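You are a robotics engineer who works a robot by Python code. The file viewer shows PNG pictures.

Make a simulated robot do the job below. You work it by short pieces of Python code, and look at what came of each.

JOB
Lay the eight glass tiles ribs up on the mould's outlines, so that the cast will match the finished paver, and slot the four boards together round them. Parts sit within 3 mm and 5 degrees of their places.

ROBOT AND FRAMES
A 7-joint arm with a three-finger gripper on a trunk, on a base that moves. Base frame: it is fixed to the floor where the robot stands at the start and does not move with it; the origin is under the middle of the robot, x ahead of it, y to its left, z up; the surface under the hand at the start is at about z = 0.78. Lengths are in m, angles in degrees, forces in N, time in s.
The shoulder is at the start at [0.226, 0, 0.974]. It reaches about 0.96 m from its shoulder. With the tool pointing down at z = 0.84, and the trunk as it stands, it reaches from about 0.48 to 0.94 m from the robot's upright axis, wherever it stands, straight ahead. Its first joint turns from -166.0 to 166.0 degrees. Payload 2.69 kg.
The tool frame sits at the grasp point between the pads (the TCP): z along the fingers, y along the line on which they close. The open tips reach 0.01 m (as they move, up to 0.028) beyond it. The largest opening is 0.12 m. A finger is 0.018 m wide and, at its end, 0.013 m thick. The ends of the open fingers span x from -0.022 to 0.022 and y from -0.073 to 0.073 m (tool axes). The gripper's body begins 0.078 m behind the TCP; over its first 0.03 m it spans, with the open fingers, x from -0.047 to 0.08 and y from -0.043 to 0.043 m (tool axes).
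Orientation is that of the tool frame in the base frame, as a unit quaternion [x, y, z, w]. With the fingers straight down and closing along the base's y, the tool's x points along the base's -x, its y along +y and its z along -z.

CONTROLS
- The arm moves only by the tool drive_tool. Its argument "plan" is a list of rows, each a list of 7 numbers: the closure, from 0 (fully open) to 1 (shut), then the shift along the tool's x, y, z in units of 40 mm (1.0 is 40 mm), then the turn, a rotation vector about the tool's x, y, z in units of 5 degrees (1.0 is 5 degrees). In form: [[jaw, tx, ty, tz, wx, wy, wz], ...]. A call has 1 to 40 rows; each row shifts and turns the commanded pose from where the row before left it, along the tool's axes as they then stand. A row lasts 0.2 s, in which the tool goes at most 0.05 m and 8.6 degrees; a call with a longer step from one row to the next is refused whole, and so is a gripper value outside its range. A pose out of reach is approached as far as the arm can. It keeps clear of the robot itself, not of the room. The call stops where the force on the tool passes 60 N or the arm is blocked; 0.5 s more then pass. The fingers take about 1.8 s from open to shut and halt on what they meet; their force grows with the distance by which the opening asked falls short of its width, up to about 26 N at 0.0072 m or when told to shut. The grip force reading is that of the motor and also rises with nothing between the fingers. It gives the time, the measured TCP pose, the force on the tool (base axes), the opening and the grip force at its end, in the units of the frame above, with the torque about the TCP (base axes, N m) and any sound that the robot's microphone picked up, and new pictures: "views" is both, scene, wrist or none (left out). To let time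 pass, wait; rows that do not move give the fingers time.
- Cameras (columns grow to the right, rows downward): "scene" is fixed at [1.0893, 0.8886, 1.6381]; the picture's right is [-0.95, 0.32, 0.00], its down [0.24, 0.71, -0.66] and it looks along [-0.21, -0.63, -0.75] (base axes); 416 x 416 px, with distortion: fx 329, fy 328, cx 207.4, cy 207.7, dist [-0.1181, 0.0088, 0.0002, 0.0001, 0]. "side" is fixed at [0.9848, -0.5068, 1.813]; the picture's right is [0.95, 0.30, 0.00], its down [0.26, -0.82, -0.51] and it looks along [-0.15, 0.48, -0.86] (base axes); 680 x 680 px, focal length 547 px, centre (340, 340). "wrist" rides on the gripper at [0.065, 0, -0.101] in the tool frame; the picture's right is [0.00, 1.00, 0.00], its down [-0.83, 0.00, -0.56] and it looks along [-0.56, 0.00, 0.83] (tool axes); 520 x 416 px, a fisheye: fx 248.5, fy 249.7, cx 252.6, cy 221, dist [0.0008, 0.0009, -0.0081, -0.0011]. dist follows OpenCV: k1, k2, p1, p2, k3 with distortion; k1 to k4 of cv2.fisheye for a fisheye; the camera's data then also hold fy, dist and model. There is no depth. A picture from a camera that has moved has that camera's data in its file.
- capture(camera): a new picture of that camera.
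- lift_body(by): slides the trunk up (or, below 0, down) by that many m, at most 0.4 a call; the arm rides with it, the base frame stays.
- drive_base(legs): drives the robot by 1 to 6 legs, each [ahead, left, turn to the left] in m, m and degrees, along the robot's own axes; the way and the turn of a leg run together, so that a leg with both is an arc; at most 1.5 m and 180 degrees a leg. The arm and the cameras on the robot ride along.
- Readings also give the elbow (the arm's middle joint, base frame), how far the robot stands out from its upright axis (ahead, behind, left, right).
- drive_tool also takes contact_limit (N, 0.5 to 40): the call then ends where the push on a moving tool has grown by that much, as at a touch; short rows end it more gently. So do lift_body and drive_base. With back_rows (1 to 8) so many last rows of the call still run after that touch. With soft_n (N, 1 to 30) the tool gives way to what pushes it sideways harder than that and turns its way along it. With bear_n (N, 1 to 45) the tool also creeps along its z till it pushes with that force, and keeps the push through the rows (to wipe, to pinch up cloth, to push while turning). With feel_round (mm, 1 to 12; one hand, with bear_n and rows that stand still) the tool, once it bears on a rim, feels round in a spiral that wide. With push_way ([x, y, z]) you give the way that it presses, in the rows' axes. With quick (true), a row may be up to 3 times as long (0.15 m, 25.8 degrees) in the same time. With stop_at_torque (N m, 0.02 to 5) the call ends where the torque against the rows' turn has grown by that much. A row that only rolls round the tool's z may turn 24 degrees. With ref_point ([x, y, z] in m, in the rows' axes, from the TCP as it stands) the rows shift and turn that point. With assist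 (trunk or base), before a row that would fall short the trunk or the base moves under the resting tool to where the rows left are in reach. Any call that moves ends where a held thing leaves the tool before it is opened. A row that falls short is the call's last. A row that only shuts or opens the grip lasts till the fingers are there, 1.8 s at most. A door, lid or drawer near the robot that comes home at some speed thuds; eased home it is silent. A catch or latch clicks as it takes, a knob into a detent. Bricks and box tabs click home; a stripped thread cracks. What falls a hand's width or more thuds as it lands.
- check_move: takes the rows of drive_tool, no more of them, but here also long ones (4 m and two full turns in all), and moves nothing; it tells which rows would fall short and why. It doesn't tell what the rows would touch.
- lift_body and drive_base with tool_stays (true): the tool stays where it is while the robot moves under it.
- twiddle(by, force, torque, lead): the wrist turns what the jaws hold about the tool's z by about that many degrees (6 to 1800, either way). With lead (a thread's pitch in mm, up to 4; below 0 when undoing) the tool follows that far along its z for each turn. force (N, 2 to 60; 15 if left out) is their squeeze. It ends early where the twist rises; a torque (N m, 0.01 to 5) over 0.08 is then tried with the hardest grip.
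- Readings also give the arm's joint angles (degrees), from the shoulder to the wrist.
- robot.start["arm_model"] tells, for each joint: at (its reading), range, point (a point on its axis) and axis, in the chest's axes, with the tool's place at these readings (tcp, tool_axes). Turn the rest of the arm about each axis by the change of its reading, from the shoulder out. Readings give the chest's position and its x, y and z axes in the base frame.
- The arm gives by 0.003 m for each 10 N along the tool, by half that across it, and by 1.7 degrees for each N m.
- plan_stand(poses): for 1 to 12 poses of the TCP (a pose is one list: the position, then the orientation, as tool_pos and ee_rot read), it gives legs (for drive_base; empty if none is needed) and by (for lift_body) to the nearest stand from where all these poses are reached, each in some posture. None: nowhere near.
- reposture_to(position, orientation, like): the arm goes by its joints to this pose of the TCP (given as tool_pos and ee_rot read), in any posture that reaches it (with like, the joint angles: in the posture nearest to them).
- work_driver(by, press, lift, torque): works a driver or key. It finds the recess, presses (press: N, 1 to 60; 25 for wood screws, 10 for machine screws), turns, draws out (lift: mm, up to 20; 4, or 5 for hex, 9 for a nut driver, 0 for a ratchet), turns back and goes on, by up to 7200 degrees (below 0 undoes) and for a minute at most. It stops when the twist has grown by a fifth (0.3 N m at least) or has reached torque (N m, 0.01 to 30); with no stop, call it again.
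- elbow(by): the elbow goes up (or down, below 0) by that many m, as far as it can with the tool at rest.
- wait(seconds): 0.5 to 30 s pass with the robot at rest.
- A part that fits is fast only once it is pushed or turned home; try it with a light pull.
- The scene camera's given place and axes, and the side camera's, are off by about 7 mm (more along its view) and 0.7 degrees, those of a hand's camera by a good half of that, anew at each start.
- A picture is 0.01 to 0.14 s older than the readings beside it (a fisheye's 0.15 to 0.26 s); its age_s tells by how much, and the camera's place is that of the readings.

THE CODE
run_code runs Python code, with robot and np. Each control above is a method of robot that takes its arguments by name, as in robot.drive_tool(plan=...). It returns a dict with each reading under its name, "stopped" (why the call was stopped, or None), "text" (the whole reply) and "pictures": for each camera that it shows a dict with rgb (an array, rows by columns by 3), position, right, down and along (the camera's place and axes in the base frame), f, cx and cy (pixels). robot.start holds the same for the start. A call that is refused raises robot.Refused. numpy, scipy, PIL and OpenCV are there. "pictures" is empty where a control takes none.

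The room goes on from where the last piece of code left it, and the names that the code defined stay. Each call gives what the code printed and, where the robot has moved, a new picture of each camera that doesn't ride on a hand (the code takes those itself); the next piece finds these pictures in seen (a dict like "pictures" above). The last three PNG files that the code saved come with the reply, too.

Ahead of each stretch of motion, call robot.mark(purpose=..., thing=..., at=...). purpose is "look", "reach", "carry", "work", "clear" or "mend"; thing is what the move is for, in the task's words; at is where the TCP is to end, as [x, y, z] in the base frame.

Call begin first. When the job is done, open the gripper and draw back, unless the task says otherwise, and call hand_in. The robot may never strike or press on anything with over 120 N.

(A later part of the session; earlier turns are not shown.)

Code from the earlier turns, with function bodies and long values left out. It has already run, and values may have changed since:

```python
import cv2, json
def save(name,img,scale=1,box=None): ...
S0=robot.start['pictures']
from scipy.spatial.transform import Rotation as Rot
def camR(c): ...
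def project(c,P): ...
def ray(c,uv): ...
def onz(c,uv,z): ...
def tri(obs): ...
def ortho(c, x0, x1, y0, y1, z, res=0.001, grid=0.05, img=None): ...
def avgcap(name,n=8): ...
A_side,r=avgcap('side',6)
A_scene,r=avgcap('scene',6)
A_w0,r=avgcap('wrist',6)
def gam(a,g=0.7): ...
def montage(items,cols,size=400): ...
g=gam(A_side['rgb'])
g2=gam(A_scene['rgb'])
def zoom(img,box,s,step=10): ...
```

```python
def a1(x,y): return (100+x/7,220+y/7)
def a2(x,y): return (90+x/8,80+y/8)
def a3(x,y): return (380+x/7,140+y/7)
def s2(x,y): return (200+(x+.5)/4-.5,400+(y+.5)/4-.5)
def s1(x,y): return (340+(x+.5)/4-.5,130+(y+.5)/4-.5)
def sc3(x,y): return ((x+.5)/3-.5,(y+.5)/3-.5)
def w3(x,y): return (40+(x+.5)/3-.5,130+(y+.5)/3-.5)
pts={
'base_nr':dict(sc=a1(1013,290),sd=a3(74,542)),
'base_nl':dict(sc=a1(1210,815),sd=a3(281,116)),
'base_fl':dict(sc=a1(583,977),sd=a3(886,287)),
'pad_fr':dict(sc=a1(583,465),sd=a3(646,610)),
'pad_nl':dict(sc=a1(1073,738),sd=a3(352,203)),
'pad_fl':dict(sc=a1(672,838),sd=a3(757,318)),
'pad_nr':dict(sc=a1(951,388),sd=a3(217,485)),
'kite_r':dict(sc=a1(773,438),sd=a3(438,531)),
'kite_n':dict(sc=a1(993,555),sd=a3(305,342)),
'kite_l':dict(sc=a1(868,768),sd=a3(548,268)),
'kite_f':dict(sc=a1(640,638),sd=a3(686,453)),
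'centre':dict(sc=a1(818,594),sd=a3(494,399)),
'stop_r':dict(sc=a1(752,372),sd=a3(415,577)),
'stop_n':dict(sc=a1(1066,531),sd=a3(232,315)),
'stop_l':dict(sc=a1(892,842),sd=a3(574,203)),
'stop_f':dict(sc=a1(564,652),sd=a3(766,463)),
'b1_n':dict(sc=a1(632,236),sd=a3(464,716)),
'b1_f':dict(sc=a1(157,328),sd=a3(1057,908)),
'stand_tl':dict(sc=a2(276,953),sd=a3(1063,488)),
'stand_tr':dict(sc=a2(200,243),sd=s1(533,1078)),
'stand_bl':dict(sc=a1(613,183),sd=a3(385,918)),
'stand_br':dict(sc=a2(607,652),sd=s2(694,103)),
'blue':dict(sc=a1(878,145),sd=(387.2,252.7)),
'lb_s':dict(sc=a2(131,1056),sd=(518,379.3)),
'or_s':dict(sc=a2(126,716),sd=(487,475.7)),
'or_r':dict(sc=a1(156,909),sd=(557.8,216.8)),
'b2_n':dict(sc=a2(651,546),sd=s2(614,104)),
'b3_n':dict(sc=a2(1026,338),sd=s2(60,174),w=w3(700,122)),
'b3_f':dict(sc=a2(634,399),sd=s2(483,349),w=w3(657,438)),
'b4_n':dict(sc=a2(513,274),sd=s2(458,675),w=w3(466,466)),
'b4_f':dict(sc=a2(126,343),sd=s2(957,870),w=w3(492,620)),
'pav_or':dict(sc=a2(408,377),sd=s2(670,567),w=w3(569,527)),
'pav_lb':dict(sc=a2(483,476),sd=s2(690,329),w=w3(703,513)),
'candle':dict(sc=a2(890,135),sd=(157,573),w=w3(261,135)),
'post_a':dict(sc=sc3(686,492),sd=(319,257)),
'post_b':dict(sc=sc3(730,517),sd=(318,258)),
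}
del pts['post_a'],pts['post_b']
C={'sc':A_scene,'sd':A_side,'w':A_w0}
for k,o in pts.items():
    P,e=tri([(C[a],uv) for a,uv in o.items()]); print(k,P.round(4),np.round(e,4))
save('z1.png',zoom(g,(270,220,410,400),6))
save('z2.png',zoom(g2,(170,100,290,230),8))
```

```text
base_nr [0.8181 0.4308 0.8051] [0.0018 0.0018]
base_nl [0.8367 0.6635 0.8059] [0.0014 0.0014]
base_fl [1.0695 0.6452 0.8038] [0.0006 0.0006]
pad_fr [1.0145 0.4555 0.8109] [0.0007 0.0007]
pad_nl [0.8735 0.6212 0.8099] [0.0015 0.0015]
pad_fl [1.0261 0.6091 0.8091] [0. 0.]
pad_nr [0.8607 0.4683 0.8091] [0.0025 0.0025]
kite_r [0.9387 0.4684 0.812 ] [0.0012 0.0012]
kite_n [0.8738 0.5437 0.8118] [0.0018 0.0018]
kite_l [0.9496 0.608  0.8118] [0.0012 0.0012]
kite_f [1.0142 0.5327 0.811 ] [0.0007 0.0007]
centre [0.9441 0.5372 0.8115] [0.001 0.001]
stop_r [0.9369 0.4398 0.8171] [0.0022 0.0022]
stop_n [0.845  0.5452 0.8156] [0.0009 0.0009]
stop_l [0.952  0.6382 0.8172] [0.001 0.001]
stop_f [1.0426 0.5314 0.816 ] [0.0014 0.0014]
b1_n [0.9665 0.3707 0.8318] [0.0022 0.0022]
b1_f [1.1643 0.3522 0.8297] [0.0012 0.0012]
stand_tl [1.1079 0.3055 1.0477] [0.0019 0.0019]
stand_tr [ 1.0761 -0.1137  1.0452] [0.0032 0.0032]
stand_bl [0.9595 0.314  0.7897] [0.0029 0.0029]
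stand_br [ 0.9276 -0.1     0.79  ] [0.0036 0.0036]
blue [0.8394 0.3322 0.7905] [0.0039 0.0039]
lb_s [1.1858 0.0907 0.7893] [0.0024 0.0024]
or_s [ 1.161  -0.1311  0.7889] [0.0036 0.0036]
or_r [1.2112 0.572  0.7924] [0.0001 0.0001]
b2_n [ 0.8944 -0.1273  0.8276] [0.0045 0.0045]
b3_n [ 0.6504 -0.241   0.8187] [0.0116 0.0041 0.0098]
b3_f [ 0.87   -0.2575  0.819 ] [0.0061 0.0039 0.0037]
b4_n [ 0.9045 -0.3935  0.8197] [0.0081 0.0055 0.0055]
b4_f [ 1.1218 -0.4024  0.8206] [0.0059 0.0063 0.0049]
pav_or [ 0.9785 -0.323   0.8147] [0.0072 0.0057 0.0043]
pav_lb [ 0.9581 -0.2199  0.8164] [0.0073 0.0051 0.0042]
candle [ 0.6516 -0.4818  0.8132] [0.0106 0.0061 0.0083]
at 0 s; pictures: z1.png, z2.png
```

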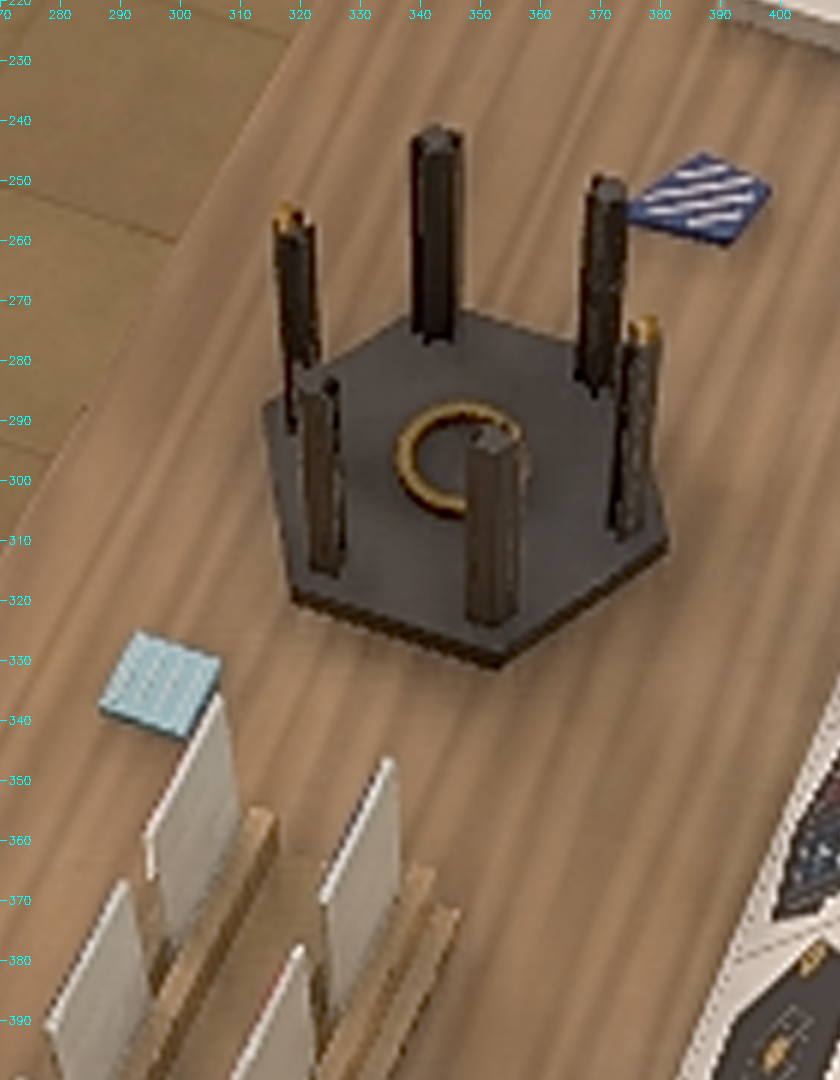

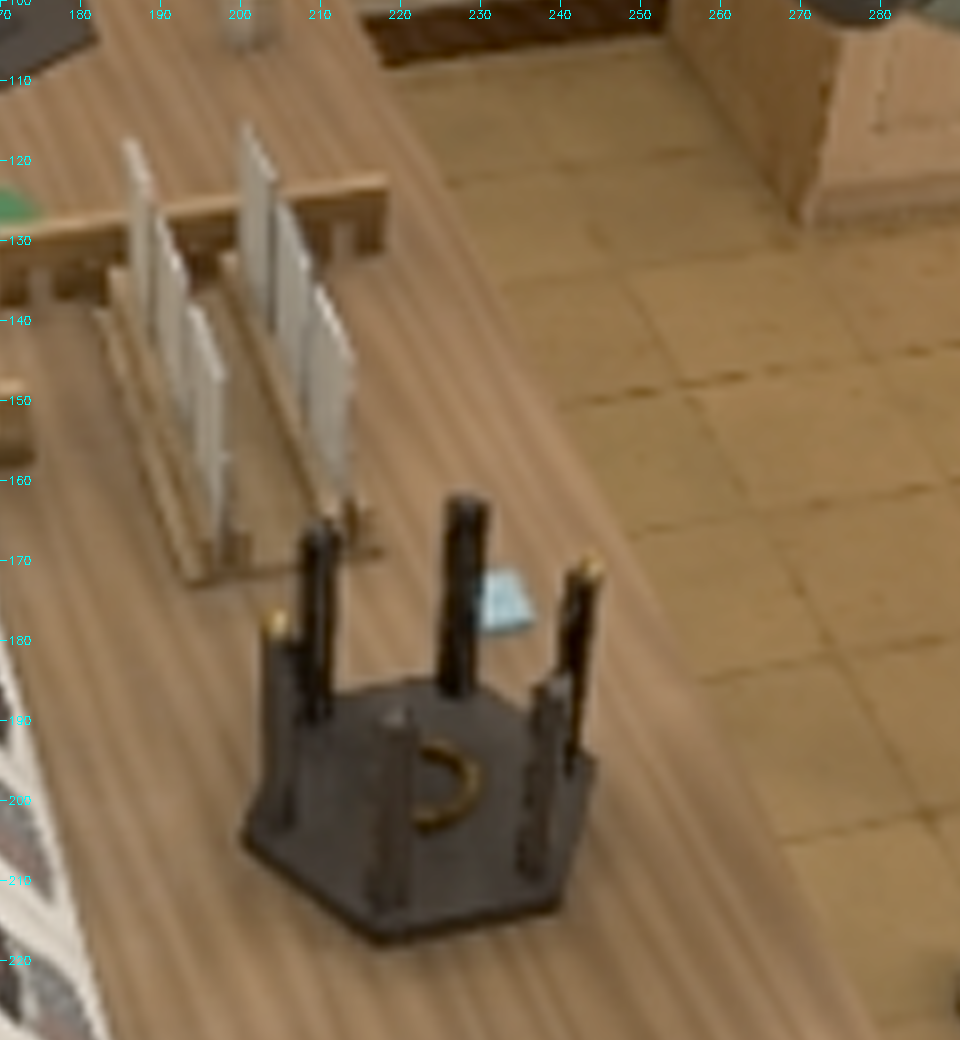

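```python
save('z1.png',zoom(g,(0,40,260,490),2.6,20))
save('z2.png',zoom(g2,(210,0,416,290),4,20))
for uv in [(892,668),(965,785),(995,645),(1067,742)]: print(onz(A_scene,sc3(*uv),0.03).round(3))
for uv in [(171,380),(132,455),(68,430)]: print(onz(A_side,uv,0.03).round(3))
def z1(x,y): return (270+x/6,220+y/6)
def z2(x,y): return (170+x/8,100+y/8)
for k,o in dict(p1=(z1(287,215),z2(590,568)),p2=(z1(435,140),z2(553,686)),p3=(z1(607,190),z2(398,715)),p4=(z1(643,327),z2(274,622)),p5=(z1(493,440),z2(318,525)),p6=(z1(318,383),z2(466,503)),pane1=(z1(218,697),z2(353,360)),pane2=(z1(388,760),z2(223,372))).items():
    P,e=tri([(A_side,o[0]),(A_scene,o[1])]); print(k,P.round(3),np.round(e,4))
```

```text
[[ 0.144 -0.155  0.03 ]]
[[0.148 0.15  0.03 ]]
[[-0.103 -0.139  0.03 ]]
[[-0.104  0.132  0.03 ]]
[[0.133 0.149 0.03 ]]
[[ 0.135 -0.145  0.03 ]]
[[-0.119 -0.133  0.03 ]]
p1 [0.722 0.175 0.918] [0.0039 0.0039]
p2 [0.76  0.228 0.912] [0.004 0.004]
p3 [0.824 0.224 0.913] [0.0033 0.0033]
p4 [0.854 0.165 0.919] [0.0043 0.0043]
p5 [0.817 0.109 0.913] [0.0035 0.0035]
p6 [0.753 0.115 0.912] [0.0034 0.0034]
pane1 [ 0.76  -0.006  0.9  ] [0.0042 0.0042]
pane2 [ 0.82  -0.013  0.902] [0.0038 0.0038]
at 0 s; pictures: z1.png, z2.png
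```

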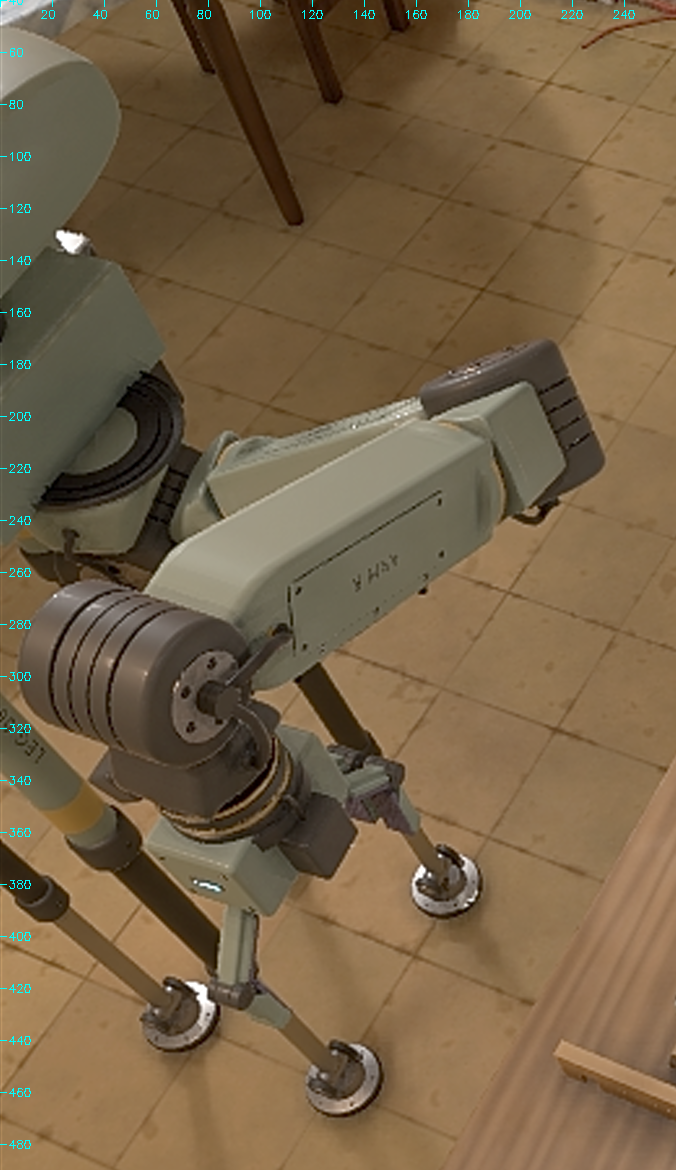

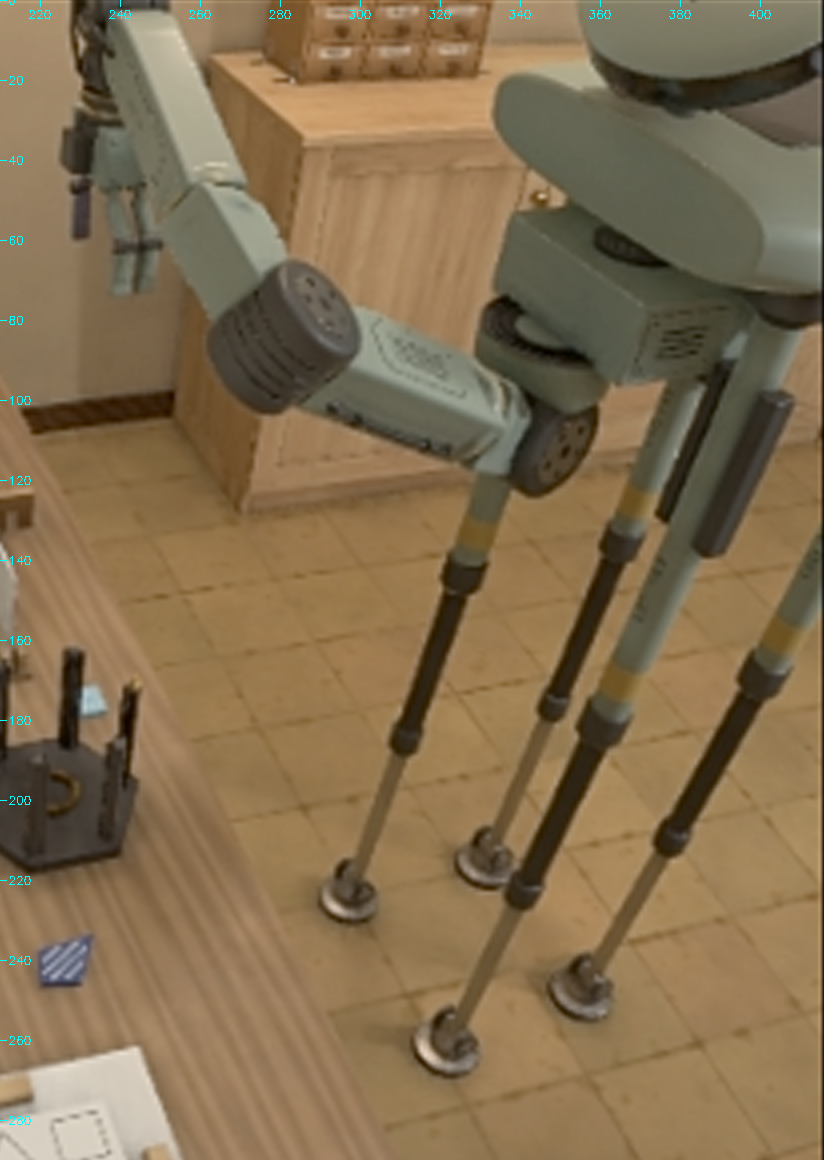

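```python
from scipy.optimize import least_squares
AM=robot.start['arm_model']
Q0=np.array(AM['at']); LIM=np.array(AM['range']); JP=np.array(AM['point']); JA=np.array(AM['axis']); JA/=np.linalg.norm(JA,axis=1,keepdims=True)
TCP0=np.array(AM['tcp']); TR0=Rot.from_matrix(np.array(AM['tool_axes']).T).as_matrix()
def rv(a,deg): return Rot.from_rotvec(np.asarray(a,float)*np.radians(deg)).as_matrix()
def Rz(d): return rv([0,0,1],d)
def Ry(d): return rv([0,1,0],d)
def Rx(d): return rv([1,0,0],d)
def rodr(a,t):
    K=np.array([[0,-a[2],a[1]],[a[2],0,-a[0]],[-a[1],a[0],0]]); return np.eye(3)+np.sin(t)*K+(1-np.cos(t))*K@K
def fk(q,base):
    # base=(x,y,heading,chest z)
    R=rodr([0,0,1.],np.radians(base[2])); p=np.array([base[0],base[1],base[3]])+R@np.array([0.126,0,0])
    P=[];Ax=[]
    for i in range(7):
        P.append(p+R@JP[i]); Ax.append(R@JA[i])
        Ri=rodr(JA[i],np.radians(q[i]-Q0[i])); p=p+R@(JP[i]-Ri@JP[i]); R=R@Ri
    return p+R@TCP0,R@TR0,np.array(P),np.array(Ax)
def ik(p,R,base,q0,w=0.002,elbow_up=0.0):
    q0=np.asarray(q0,float)
    def f(q):
        pp,RR,P,_=fk(q,base)
        return np.r_[(pp-p)*100,Rot.from_matrix(RR@R.T).as_rotvec()*30,(q-q0)*w*0.1,elbow_up*(1.4-P[3,2])]
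    s=least_squares(f,np.clip(q0,LIM[:,0]+.01,LIM[:,1]-.01),bounds=(LIM[:,0],LIM[:,1]))
    pp,RR,P,_=fk(s.x,base)
    return s.x,np.linalg.norm(pp-p),np.degrees(Rot.from_matrix(RR@R.T).magnitude()),P
TA=-4.4; RT=Rz(TA)
def B(d,s,z): return RT@np.array([d,s,z],float)
def T(p): return RT.T@np.asarray(p,float)
RD=np.diag([-1.,1,-1])
def down(yaw): return Rz(yaw)@RD   # yaw: base frame
def bs(d,s,h,z=0.9726): p=B(d,s,0); return (p[0],p[1],h+TA,z)
np.set_printoptions(precision=4,suppress=True,linewidth=160)
print(fk(Q0,(0,0,0,0.9726))[0])
print(fk(np.zeros(7),(0,0,0,0.9726)))
base=bs(0.38,0.1,0,1.03)
for nm,p in dict(green=(0.868,-0.27),or_s=(1.168,-0.04),lb_s=(1.175,0.18),yel=(1.122,0.5),red=(1.127,0.576),or_r=(1.164,0.663),mould=(0.9,0.608),edge=(0.62,0.55),blue=(0.81,0.395),lb_r=(0.7,0.11)).items():
    for q0 in ([0,110,0,90,0,70,0],[0,110,0,90,0,70,170]):
        q,e,a,P=ik(B(*p,0.81),down(TA),base,q0,elbow_up=0.3); print(nm,q.round(0),round(e,4),round(a,1),T(P[3]).round(3))
print(onz(A_scene,sc3(812,385),0),onz(A_scene,sc3(762,315),0),onz(A_scene,sc3(1100,345),0))
print(onz(A_side,(113,126),0),onz(A_side,(346,80),0))
```

```text
[ 0.5604 -0.2711  1.0667]
(array([ 0.2259, -0.0001,  0.0172]), array([[-1.    ,  0.    ,  0.    ],
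       [ 0.    ,  1.    , -0.0001],
       [-0.    , -0.0001, -1.    ]]), array([[ 0.226 ,  0.    ,  1.0726],
       [ 0.226 ,  0.    ,  0.9726],
       [ 0.2259, -0.    ,  0.8646],
       [ 0.2612,  0.    ,  0.6126],
       [ 0.2259,  0.    ,  0.4974],
       [ 0.2259,  0.    ,  0.2526],
       [ 0.226 , -0.    ,  0.1826]]), array([[ 0.    ,  0.    , -1.    ],
       [-0.0001, -1.    ,  0.    ],
       [-0.0001,  0.    , -1.    ],
       [-0.0001, -1.    ,  0.    ],
       [-0.    , -0.    , -1.    ],
       [-0.0001, -1.    ,  0.    ],
       [ 0.    , -0.0001, -1.    ]]))
green [  4. 124. 113. 114.  63.  59.  77.] 0.0 0.0 [0.909 0.044 1.22 ]
green [  4. 124. 113. 114.  63.  59.  77.] 0.0 0.0 [0.909 0.044 1.22 ]
or_s [-15. 124. 134.  85.  45.  59. 138.] 0.0 0.0 [0.914 0.157 1.211]
or_s [-15. 124. 134.  85.  45.  59. 138.] 0.0 0.0 [0.914 0.157 1.211]
lb_s [  22.  124. -133.   86.  -46.   59. -143.] 0.0 0.0 [0.905 0.006 1.211]
lb_s [-38. 124. 133.  86.  46.  59. 159.] 0.0 0.0 [0.867 0.272 1.211]
yel [ -21.  118. -147.   62.  -32.   64. -126.] 0.0 0.0 [0.907 0.239 1.174]
yel [-73.  94.  93.  75.  90.  87. 172.] 0.0282 7.4 [0.743 0.434 1.051]
red [ -33.  107. -147.   36.  -33.   76. -128.] 0.0 0.0 [0.893 0.307 1.105]
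red [-74.  96.  98.  72.  90.  81. 172.] 0.0524 14.0 [0.737 0.435 1.065]
or_r [ -40.   91.  -94.   11.  -86.   84. -129.] 0.0431 6.4 [0.861 0.357 1.036]
or_r [-71.  99. 105.  63.  90.  72. 172.] 0.0855 22.4 [0.756 0.426 1.074]
mould [ -33.  124. -136.   83.  -42.   59.  -94.] 0.0 0.0 [0.856 0.289 1.21 ]
mould [-103.  102.  100.  100.   90.   78.  172.] 0.0499 14.9 [0.558 0.452 1.097]
edge [ -37.  124. -113.  114.  -64.   59.  -43.] 0.0 0.0 [0.829 0.312 1.22 ]
edge [ -37.  124. -113.  114.  -64.   59.  -43.] 0.0 0.0 [0.829 0.312 1.22 ]
blue [   7.  124. -104.  132.  -71.   58.  -65.] 0.0 0.0 [0.911 0.097 1.224]
blue [-120.  111.   97.  132.   78.   71.  172.] 0.0 0.0 [0.466 0.408 1.157]
lb_r [  65.  124.  -99.  147.  -60.   64. -113.] 0.1125 16.0 [ 0.763 -0.16   1.227]
lb_r [-78. 124.  99. 147.  60.  64. 125.] 0.1126 16.0 [0.704 0.387 1.227]
[[-0.1657 -1.1686  0.    ]] [[-0.1838 -1.5577  0.    ]] [[-1.1373 -1.1044  0.    ]]
[[-0.7983  1.3503  0.    ]] [[0.2004 2.0579 0.    ]]
at 0 s; pictures: none, as the robot has not moved
```

```python
def stretch(a,lo=1,hi=99):
    a=a.astype(float); l,h=np.percentile(a,[lo,hi]); return np.clip((a-l)/(h-l)*255,0,255).astype(np.uint8)
save('z1.png',stretch(zoom(A_scene['rgb'],(60,0,280,130),6,10)))
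save('z2.png',stretch(zoom(A_side['rgb'],(440,0,680,680),2,20),1,90))
save('z3.png',stretch(zoom(A_scene['rgb'],(0,0,140,416),3,20),1,90))
```

```text
at 0 s; pictures: z1.png, z2.png, z3.png
```

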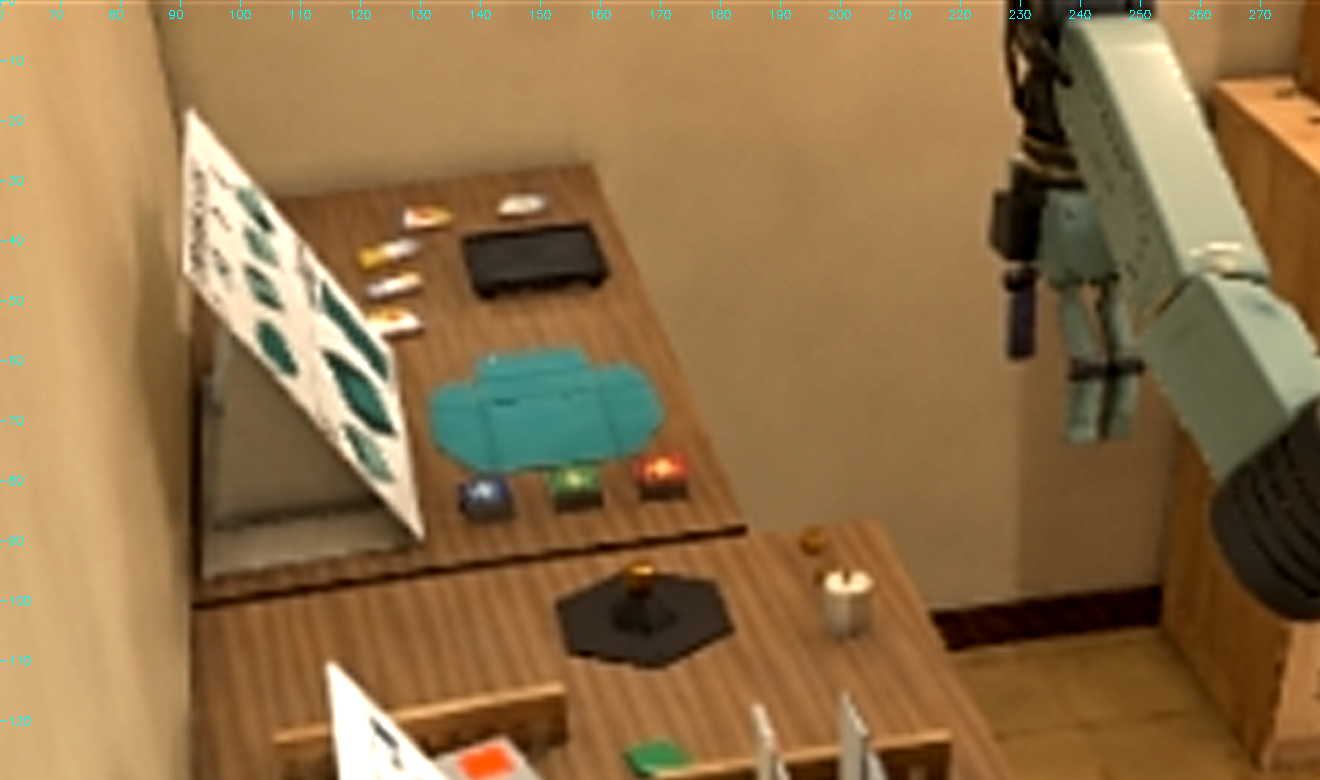

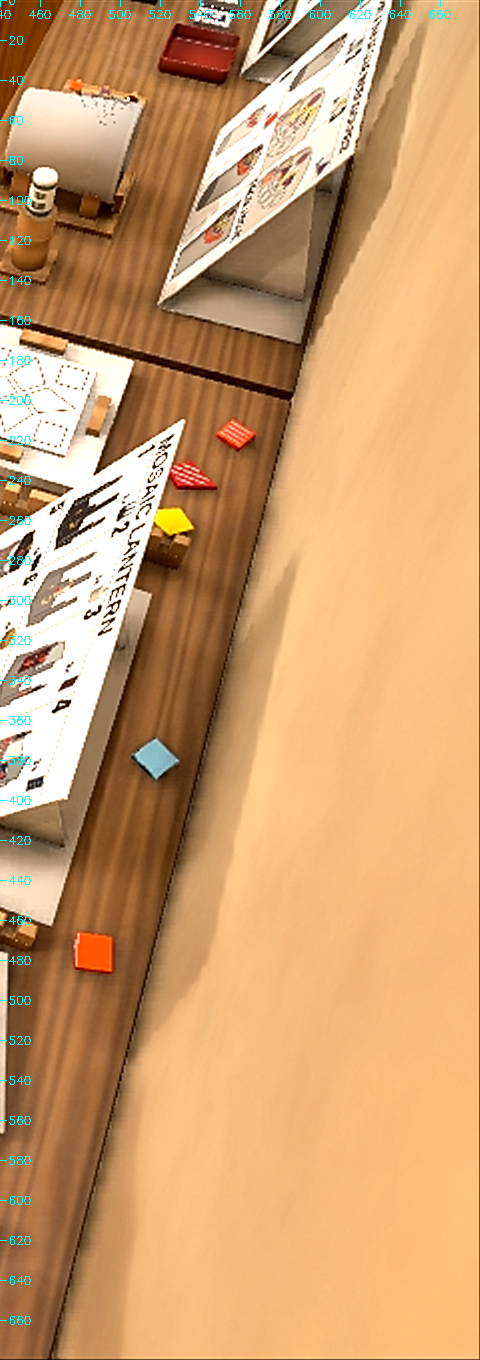

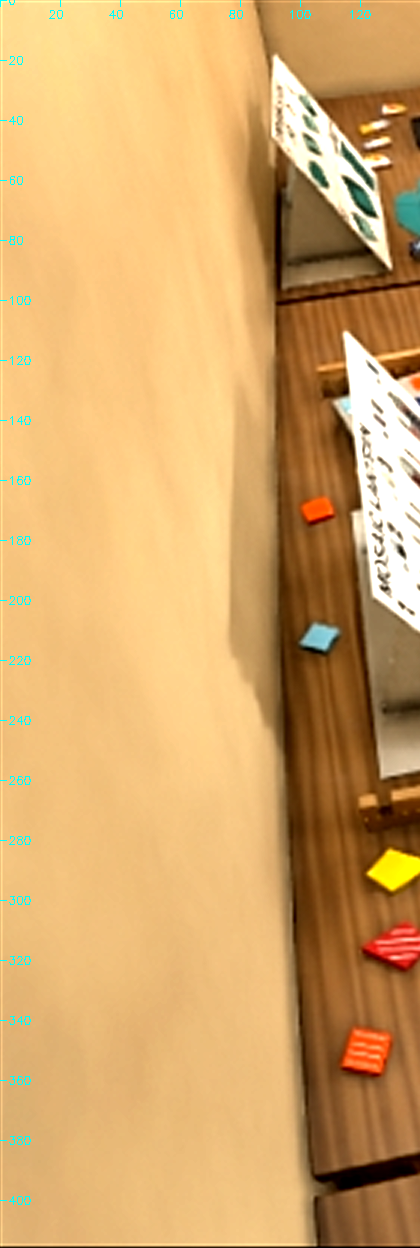

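```python
for k,o in dict(sh1=((588.5,276),(76,214)),sh2=((545,486),(78,131)),corner=((585,199.5),(104.5,392.5))).items():
    P,e=tri([(A_side,o[0]),(A_scene,o[1])]); print(k,T(P).round(3),np.round(e,4))
print('rightwall',T(onz(A_scene,(235,106.5),0)[0]))
d=ray(A_scene,(86.3,3))[0]; o=T(A_scene['position']); d=T(d); print('room corner',o+d*(-1.56-o[1])/d[1])
for uv in [(92,101),(93,200),(104.5,392.5),(206,86.5),(329.5,333.5)]: print('sc',T(onz(A_scene,uv,0.784)[0]))
for uv in [(585,199.5),(545,358),(465,679),(367,143),(73,667)]: print('sd',T(onz(A_side,uv,0.784)[0]))
for k,o in pts.items():
    P,e=tri([(C[a],uv) for a,uv in o.items()]); print(k,T(P).round(3),end='; ')
```

```text
sh1 [1.223 0.34  0.974] [0.0017 0.0017]
sh2 [ 1.232 -0.085  0.953] [0.0021 0.0021]
corner [1.218 0.756 0.786] [0.0002 0.0002]
rightwall [ 0.1162 -1.5762  0.    ]
room corner [ 1.2253 -1.56    0.9999]
sc [ 1.2248 -0.5958  0.784 ]
sc [1.2239 0.1064 0.784 ]
sc [1.2183 0.7552 0.784 ]
sc [ 0.636  -0.5833  0.784 ]
sc [0.6295 0.753  0.784 ]
sd [1.2186 0.7583 0.784 ]
sd [1.216  0.2562 0.784 ]
sd [ 1.2142 -0.3752  0.784 ]
sd [0.6235 0.7479 0.784 ]
sd [ 0.6236 -0.5971  0.784 ]
base_nr [0.783 0.492 0.805]; base_nl [0.783 0.726 0.806]; base_fl [1.017 0.725 0.804]; pad_fr [0.977 0.532 0.811]; pad_nl [0.823 0.686 0.81 ]; pad_fl [0.976 0.686 0.809]; pad_nr [0.822 0.533 0.809]; kite_r [0.9   0.539 0.812]; kite_n [0.83  0.609 0.812]; kite_l [0.9   0.679 0.812]; kite_f [0.97  0.609 0.811]; centre [0.9   0.608 0.812]; stop_r [0.9   0.51  0.817]; stop_n [0.801 0.608 0.816]; stop_l [0.9   0.709 0.817]; stop_f [0.999 0.61  0.816]; b1_n [0.935 0.444 0.832]; b1_f [1.134 0.44  0.83 ]; stand_tl [1.081 0.39  1.048]; stand_tr [ 1.082 -0.031  1.045]; stand_bl [0.933 0.387 0.79 ]; stand_br [ 0.933 -0.029  0.79 ]; blue [0.811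 0.396 0.79 ]; lb_s [1.175 0.181 0.789]; or_s [ 1.168 -0.042  0.789]; or_r [1.164 0.663 0.792]; b2_n [ 0.902 -0.058  0.828]; b3_n [ 0.667 -0.19   0.819]; b3_f [ 0.887 -0.19   0.819]; b4_n [ 0.932 -0.323  0.82 ]; b4_f [ 1.149 -0.315  0.821]; pav_or [ 1.    -0.247  0.815]; pav_lb [ 0.972 -0.146  0.816]; candle [ 0.687 -0.43   0.813];
at 0 s; pictures: none, as the robot has not moved
```

```python
from scipy.ndimage import gaussian_filter1d
from scipy.spatial.transform import Slerp
ST={'r':robot.start}; LOG=[]; VIEWS=[]
def pose(r=None):
    r=r or ST['r']; return np.array(r['tool_pos'],float),Rot.from_quat(r['ee_rot']).as_matrix()
def basenow(r=None):
    r=r or ST['r']; b=r['robot x, y, heading']; return (b[0],b[1],b[2],r['chest position'][2])
def yawof(R): return np.degrees(np.arctan2(-R[1,0],-R[0,0]))
def show(r):
    p,R=pose(r)
    print('t=%.1f'%r['clock'],'stop:',r['stopped'],'| p',p,'T',T(p),'yaw %.1f'%yawof(R),'zax',R[:,2].round(3),'| F',r['contact_force'],'w',r['gripper_width'],'gf',r['finger_force'],'| q',r['joint angles'],'elbT',T(r['elbow']).round(3),'chz',r['chest position'][2])
    known=('clock','tool_pos','ee_rot','contact_force','ft_torque','gripper_width','finger_force','joint angles','elbow:','trunk travel','robot x','stands out','chest ')
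    for l in r['text'].split('\n'):
        if not l.startswith(known): print('   >>',l)
def upd(r,quiet=False):
    ST['r']=r; LOG.append({k:v for k,v in r.items() if k!='pictures'})
    if not quiet: show(r)
    return r
def mkpath(wps,vmax=0.044,wmax=7.8,blend=0.025,start=None,acc=3,jaw0=None):
    # wps: list of (pos,R,jaw); returns poses per row
    p0,R0=start or pose()
    P=[p0]+[np.asarray(w[0],float) for w in wps]; Rs=[R0]+[w[1] for w in wps]
    J=[ST.get('jaw',0.0) if jaw0 is None else jaw0]+[w[2] for w in wps]
    L=[0]
    for i in range(1,len(P)):
        L.append(L[-1]+max(np.linalg.norm(P[i]-P[i-1])/vmax,np.degrees(Rot.from_matrix(Rs[i-1].T@Rs[i]).magnitude())/wmax,1e-3))
    L=np.array(L); N=600; u=np.linspace(0,L[-1],N)
    PP=np.stack([np.interp(u,L,np.array(P)[:,k]) for k in range(3)],1)
    QQ=Slerp(L,Rot.from_matrix(np.array(Rs)))(u).as_quat()
    for i in range(1,N):
        if QQ[i]@QQ[i-1]<0: QQ[i]*=-1
    if len(P)>2 and blend>0:
        sg=min(blend/vmax/(L[-1]/N),N/5)
        def sm(X):
            Y=np.vstack([2*X[0]-X[:0:-1],X,2*X[-1]-X[-2::-1]]); return gaussian_filter1d(Y,sg,axis=0)[N-1:2*N-1]
        PP=sm(PP); QQ=sm(QQ); QQ/=np.linalg.norm(QQ,axis=1,keepdims=True)
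    n=int(np.ceil(L[-1]))
    while True:
        v=np.minimum(1,np.minimum(np.arange(1,n+1),np.arange(n,0,-1))/acc)
        if v.sum()>=L[-1]: break
        n+=1
    uu=np.cumsum(v)/v.sum()*L[-1]
    out=[]
    for x in uu:
        q=np.array([np.interp(x,u,QQ[:,k]) for k in range(4)])
        out.append((np.array([np.interp(x,u,PP[:,k]) for k in range(3)]),Rot.from_quat(q).as_matrix(),float(np.interp(x,L,J))))
    out[-1]=(P[-1],Rs[-1],J[-1])
    return out
def torows(path,start=None):
    p,R=start or pose(); rows=[]
    for pp,RR,j in path:
        rows.append([float(np.clip(j,0,1))]+list(map(float,R.T@(pp-p)/0.04))+list(map(float,np.degrees(Rot.from_matrix(R.T@RR).as_rotvec())/5)))
        p,R=pp,RR
    return rows
def go(wps,views='none',dry=False,quiet=False,hold=0,**kw):
    pk={k:kw.pop(k) for k in ('vmax','wmax','blend','acc','jaw0','start') if k in kw}
    path=mkpath(wps,**pk); rows=torows(path,pk.get('start'))
    rows+=[[rows[-1][0],0,0,0,0,0,0]]*hold
    if dry:
        r=robot.check_move(plan=rows[:40]); print(len(rows),'rows;',r['text']); return path
    while rows:
        r=robot.drive_tool(plan=rows[:40],views=views,**kw); ST['jaw']=rows[:40][-1][0]; rows=rows[40:]
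        upd(r,quiet)
        if r['stopped']: break
    p,R=pose(); 
    if not quiet: print('   err mm',((p-path[-1][0])*1000).round(1),'deg',np.degrees(Rot.from_matrix(R@path[-1][1].T).as_rotvec()).round(2))
    return r
def mark(purpose,thing,at): robot.mark(purpose=purpose,thing=thing,at=[float(x) for x in at])
def baseleg(d,s,h):
    x,y,hh,_=basenow(); p=B(d,s,0); v=Rz(-hh)@np.array([p[0]-x,p[1]-y,0]); return [float(v[0]),float(v[1]),float(h+TA-hh)]
gv=onz(A_side,[(286.2,511.6),(308.6,525.6),(304.2,543.0),(286.3,539.0)],0.79); print(gv)
r=robot.check_move(plan=torows(mkpath([(np.array([0.72,-0.25,0.9]),down(-13),0.5)]))); print(r)
print(baseleg(0.16,-0.10,0))
```

```text
[[ 0.8184 -0.3094  0.79  ]
 [ 0.8657 -0.3204  0.79  ]
 [ 0.8682 -0.351   0.79  ]
 [ 0.8354 -0.3543  0.79  ]]
{'stopped': None, 'text': 'every row is in reach', 'every row is in reach': '', 'pictures': {}}
[0.15165558901302537, -0.11391580442527958, -4.300000000000001]
at 0 s; pictures: scene, side
```

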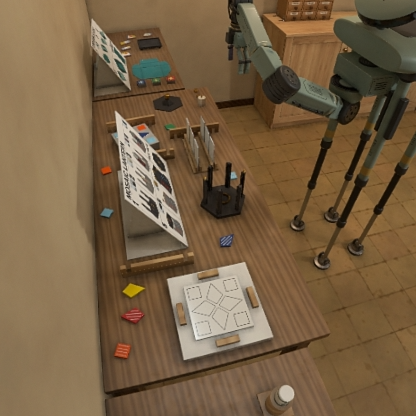

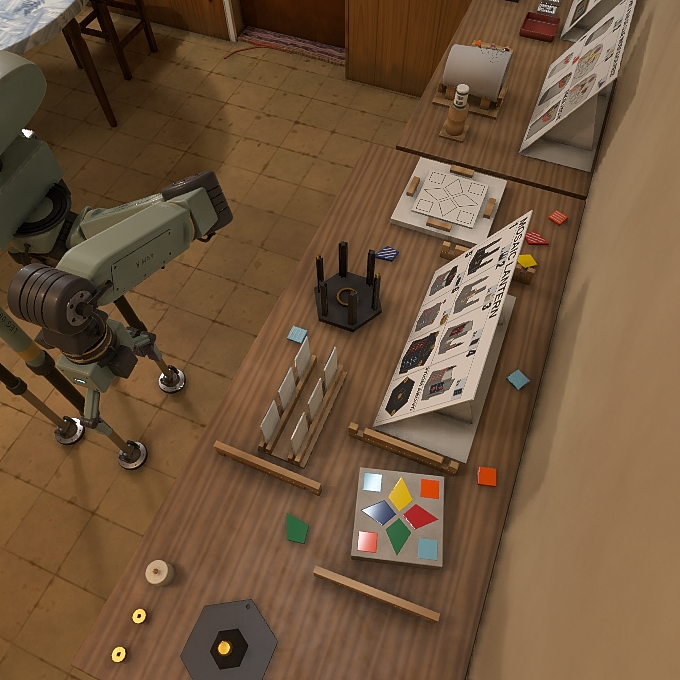

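```python
def snap(tag,n=3):
    c,_=avgcap('wrist',n); c['tag']=tag; c['tool']=pose(); c['w']=ST['r']['gripper_width']; c['read']=LOG[-1] if LOG else robot.start
    VIEWS.append(c); return c
c=dict(A_w0); c['tag']='start'; c['tool']=pose(); c['w']=0.1201; c['read']=robot.start; VIEWS.append(c)
mark('reach','green kite tile',[0.846,-0.333,0.81])
r=upd(robot.drive_base(legs=[baseleg(0.14,-0.05,0)])); print(basenow())
c1=snap('afterbase')
r=go([(np.array([0.835,-0.333,0.93]),down(-13),0.5)])
c2=snap('green_hi')
save('w1.png',gam(c2['rgb']),2)
for c in VIEWS:
    p,R=c['tool']; print(R.T@(c['position']-p), fk(c['read']['joint angles'],basenow(c['read']))[0]-p)
```

```text
t=1.6 stop: None | p [ 0.6713 -0.3784  1.0677] T [ 0.6984 -0.3258  1.0677] yaw -4.1 zax [ 0.  0. -1.] | F [0.3, -0.1, 0.8] w 0.1201 gf 0.1 | q [-14.1, 113.8, 60.2, 94.2, 61.3, 115.2, 87.0] elbT [ 0.684 -0.006  1.135] chz 0.9732
(0.1295, -0.0666, -4.0, 0.9732)
t=3.6 stop: None | p [ 0.8355 -0.3343  0.9303] T [ 0.8587 -0.2692  0.9303] yaw -13.2 zax [ 0.002 -0.    -1.   ] | F [0.3, -0.2, -0.9] w 0.06 gf 0.0 | q [-21.8, 104.2, 76.4, 87.1, 76.1, 103.9, 120.3] elbT [0.697 0.042 1.069] chz 0.9745
   >> joints allow a turn about the tool's z of: [50.0, -300.0]
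   err mm [ 0.5 -1.3  0.3] deg [-0.01 -0.11 -0.21]
[ 0.0633  0.0008 -0.1011] [ 0.0003  0.0022 -0.0014]
[ 0.0649  0.     -0.1022] [-0.0018  0.0026 -0.0006]
[ 0.0654  0.0001 -0.1021] [-0.0015  0.0038 -0.0002]
at 4 s; pictures: scene, side, w1.png
```

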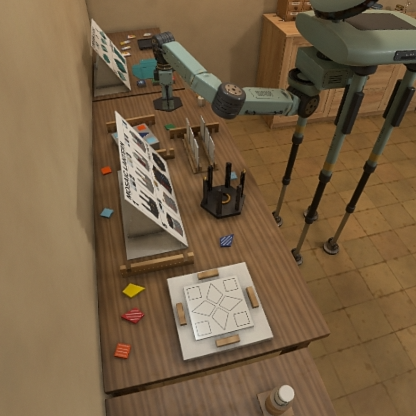

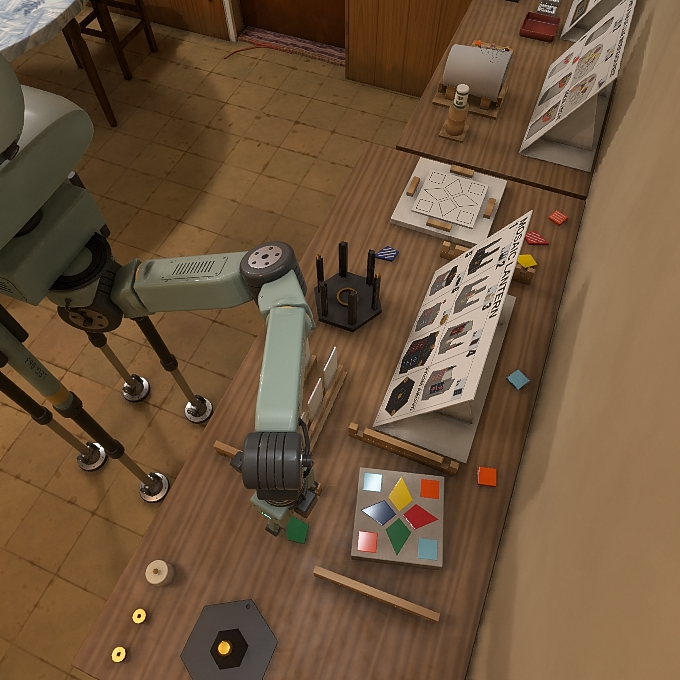

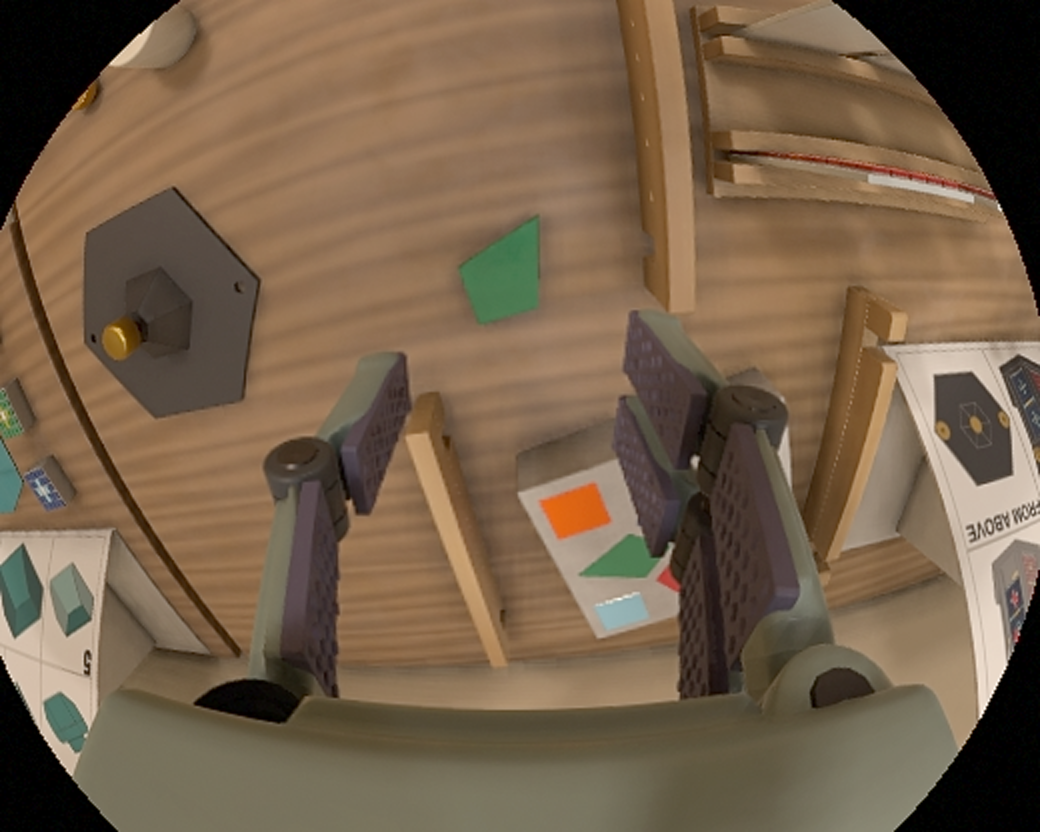

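```python
for c in VIEWS:
    p,R=c['tool']; print((camR(c)@R).round(4).tolist())
a=gam(VIEWS[0]['rgb'],0.55); b=gam(c2['rgb'],0.55)
save('z1.png',np.hstack([zoom(a,(60,165,160,305),7),zoom(a,(350,165,450,305),7)]))
save('z2.png',np.hstack([zoom(b,(130,145,230,285),7),zoom(b,(290,145,390,285),7)]))
save('z3.png',zoom(gam(c2['rgb']),(215,95,290,175),10))
```

```text
[[0.0047, 1.0, 0.0018], [-0.8305, 0.005, -0.557], [-0.557, 0.0011, 0.8305]]
[[0.0043, 1.0, -0.001], [-0.8308, 0.0031, -0.5566], [-0.5565, 0.0032, 0.8308]]
[[0.006, 0.9999, -0.0004], [-0.8323, 0.0048, -0.5542], [-0.5543, 0.0037, 0.8323]]
at 4 s; pictures: z1.png, z2.png, z3.png
```

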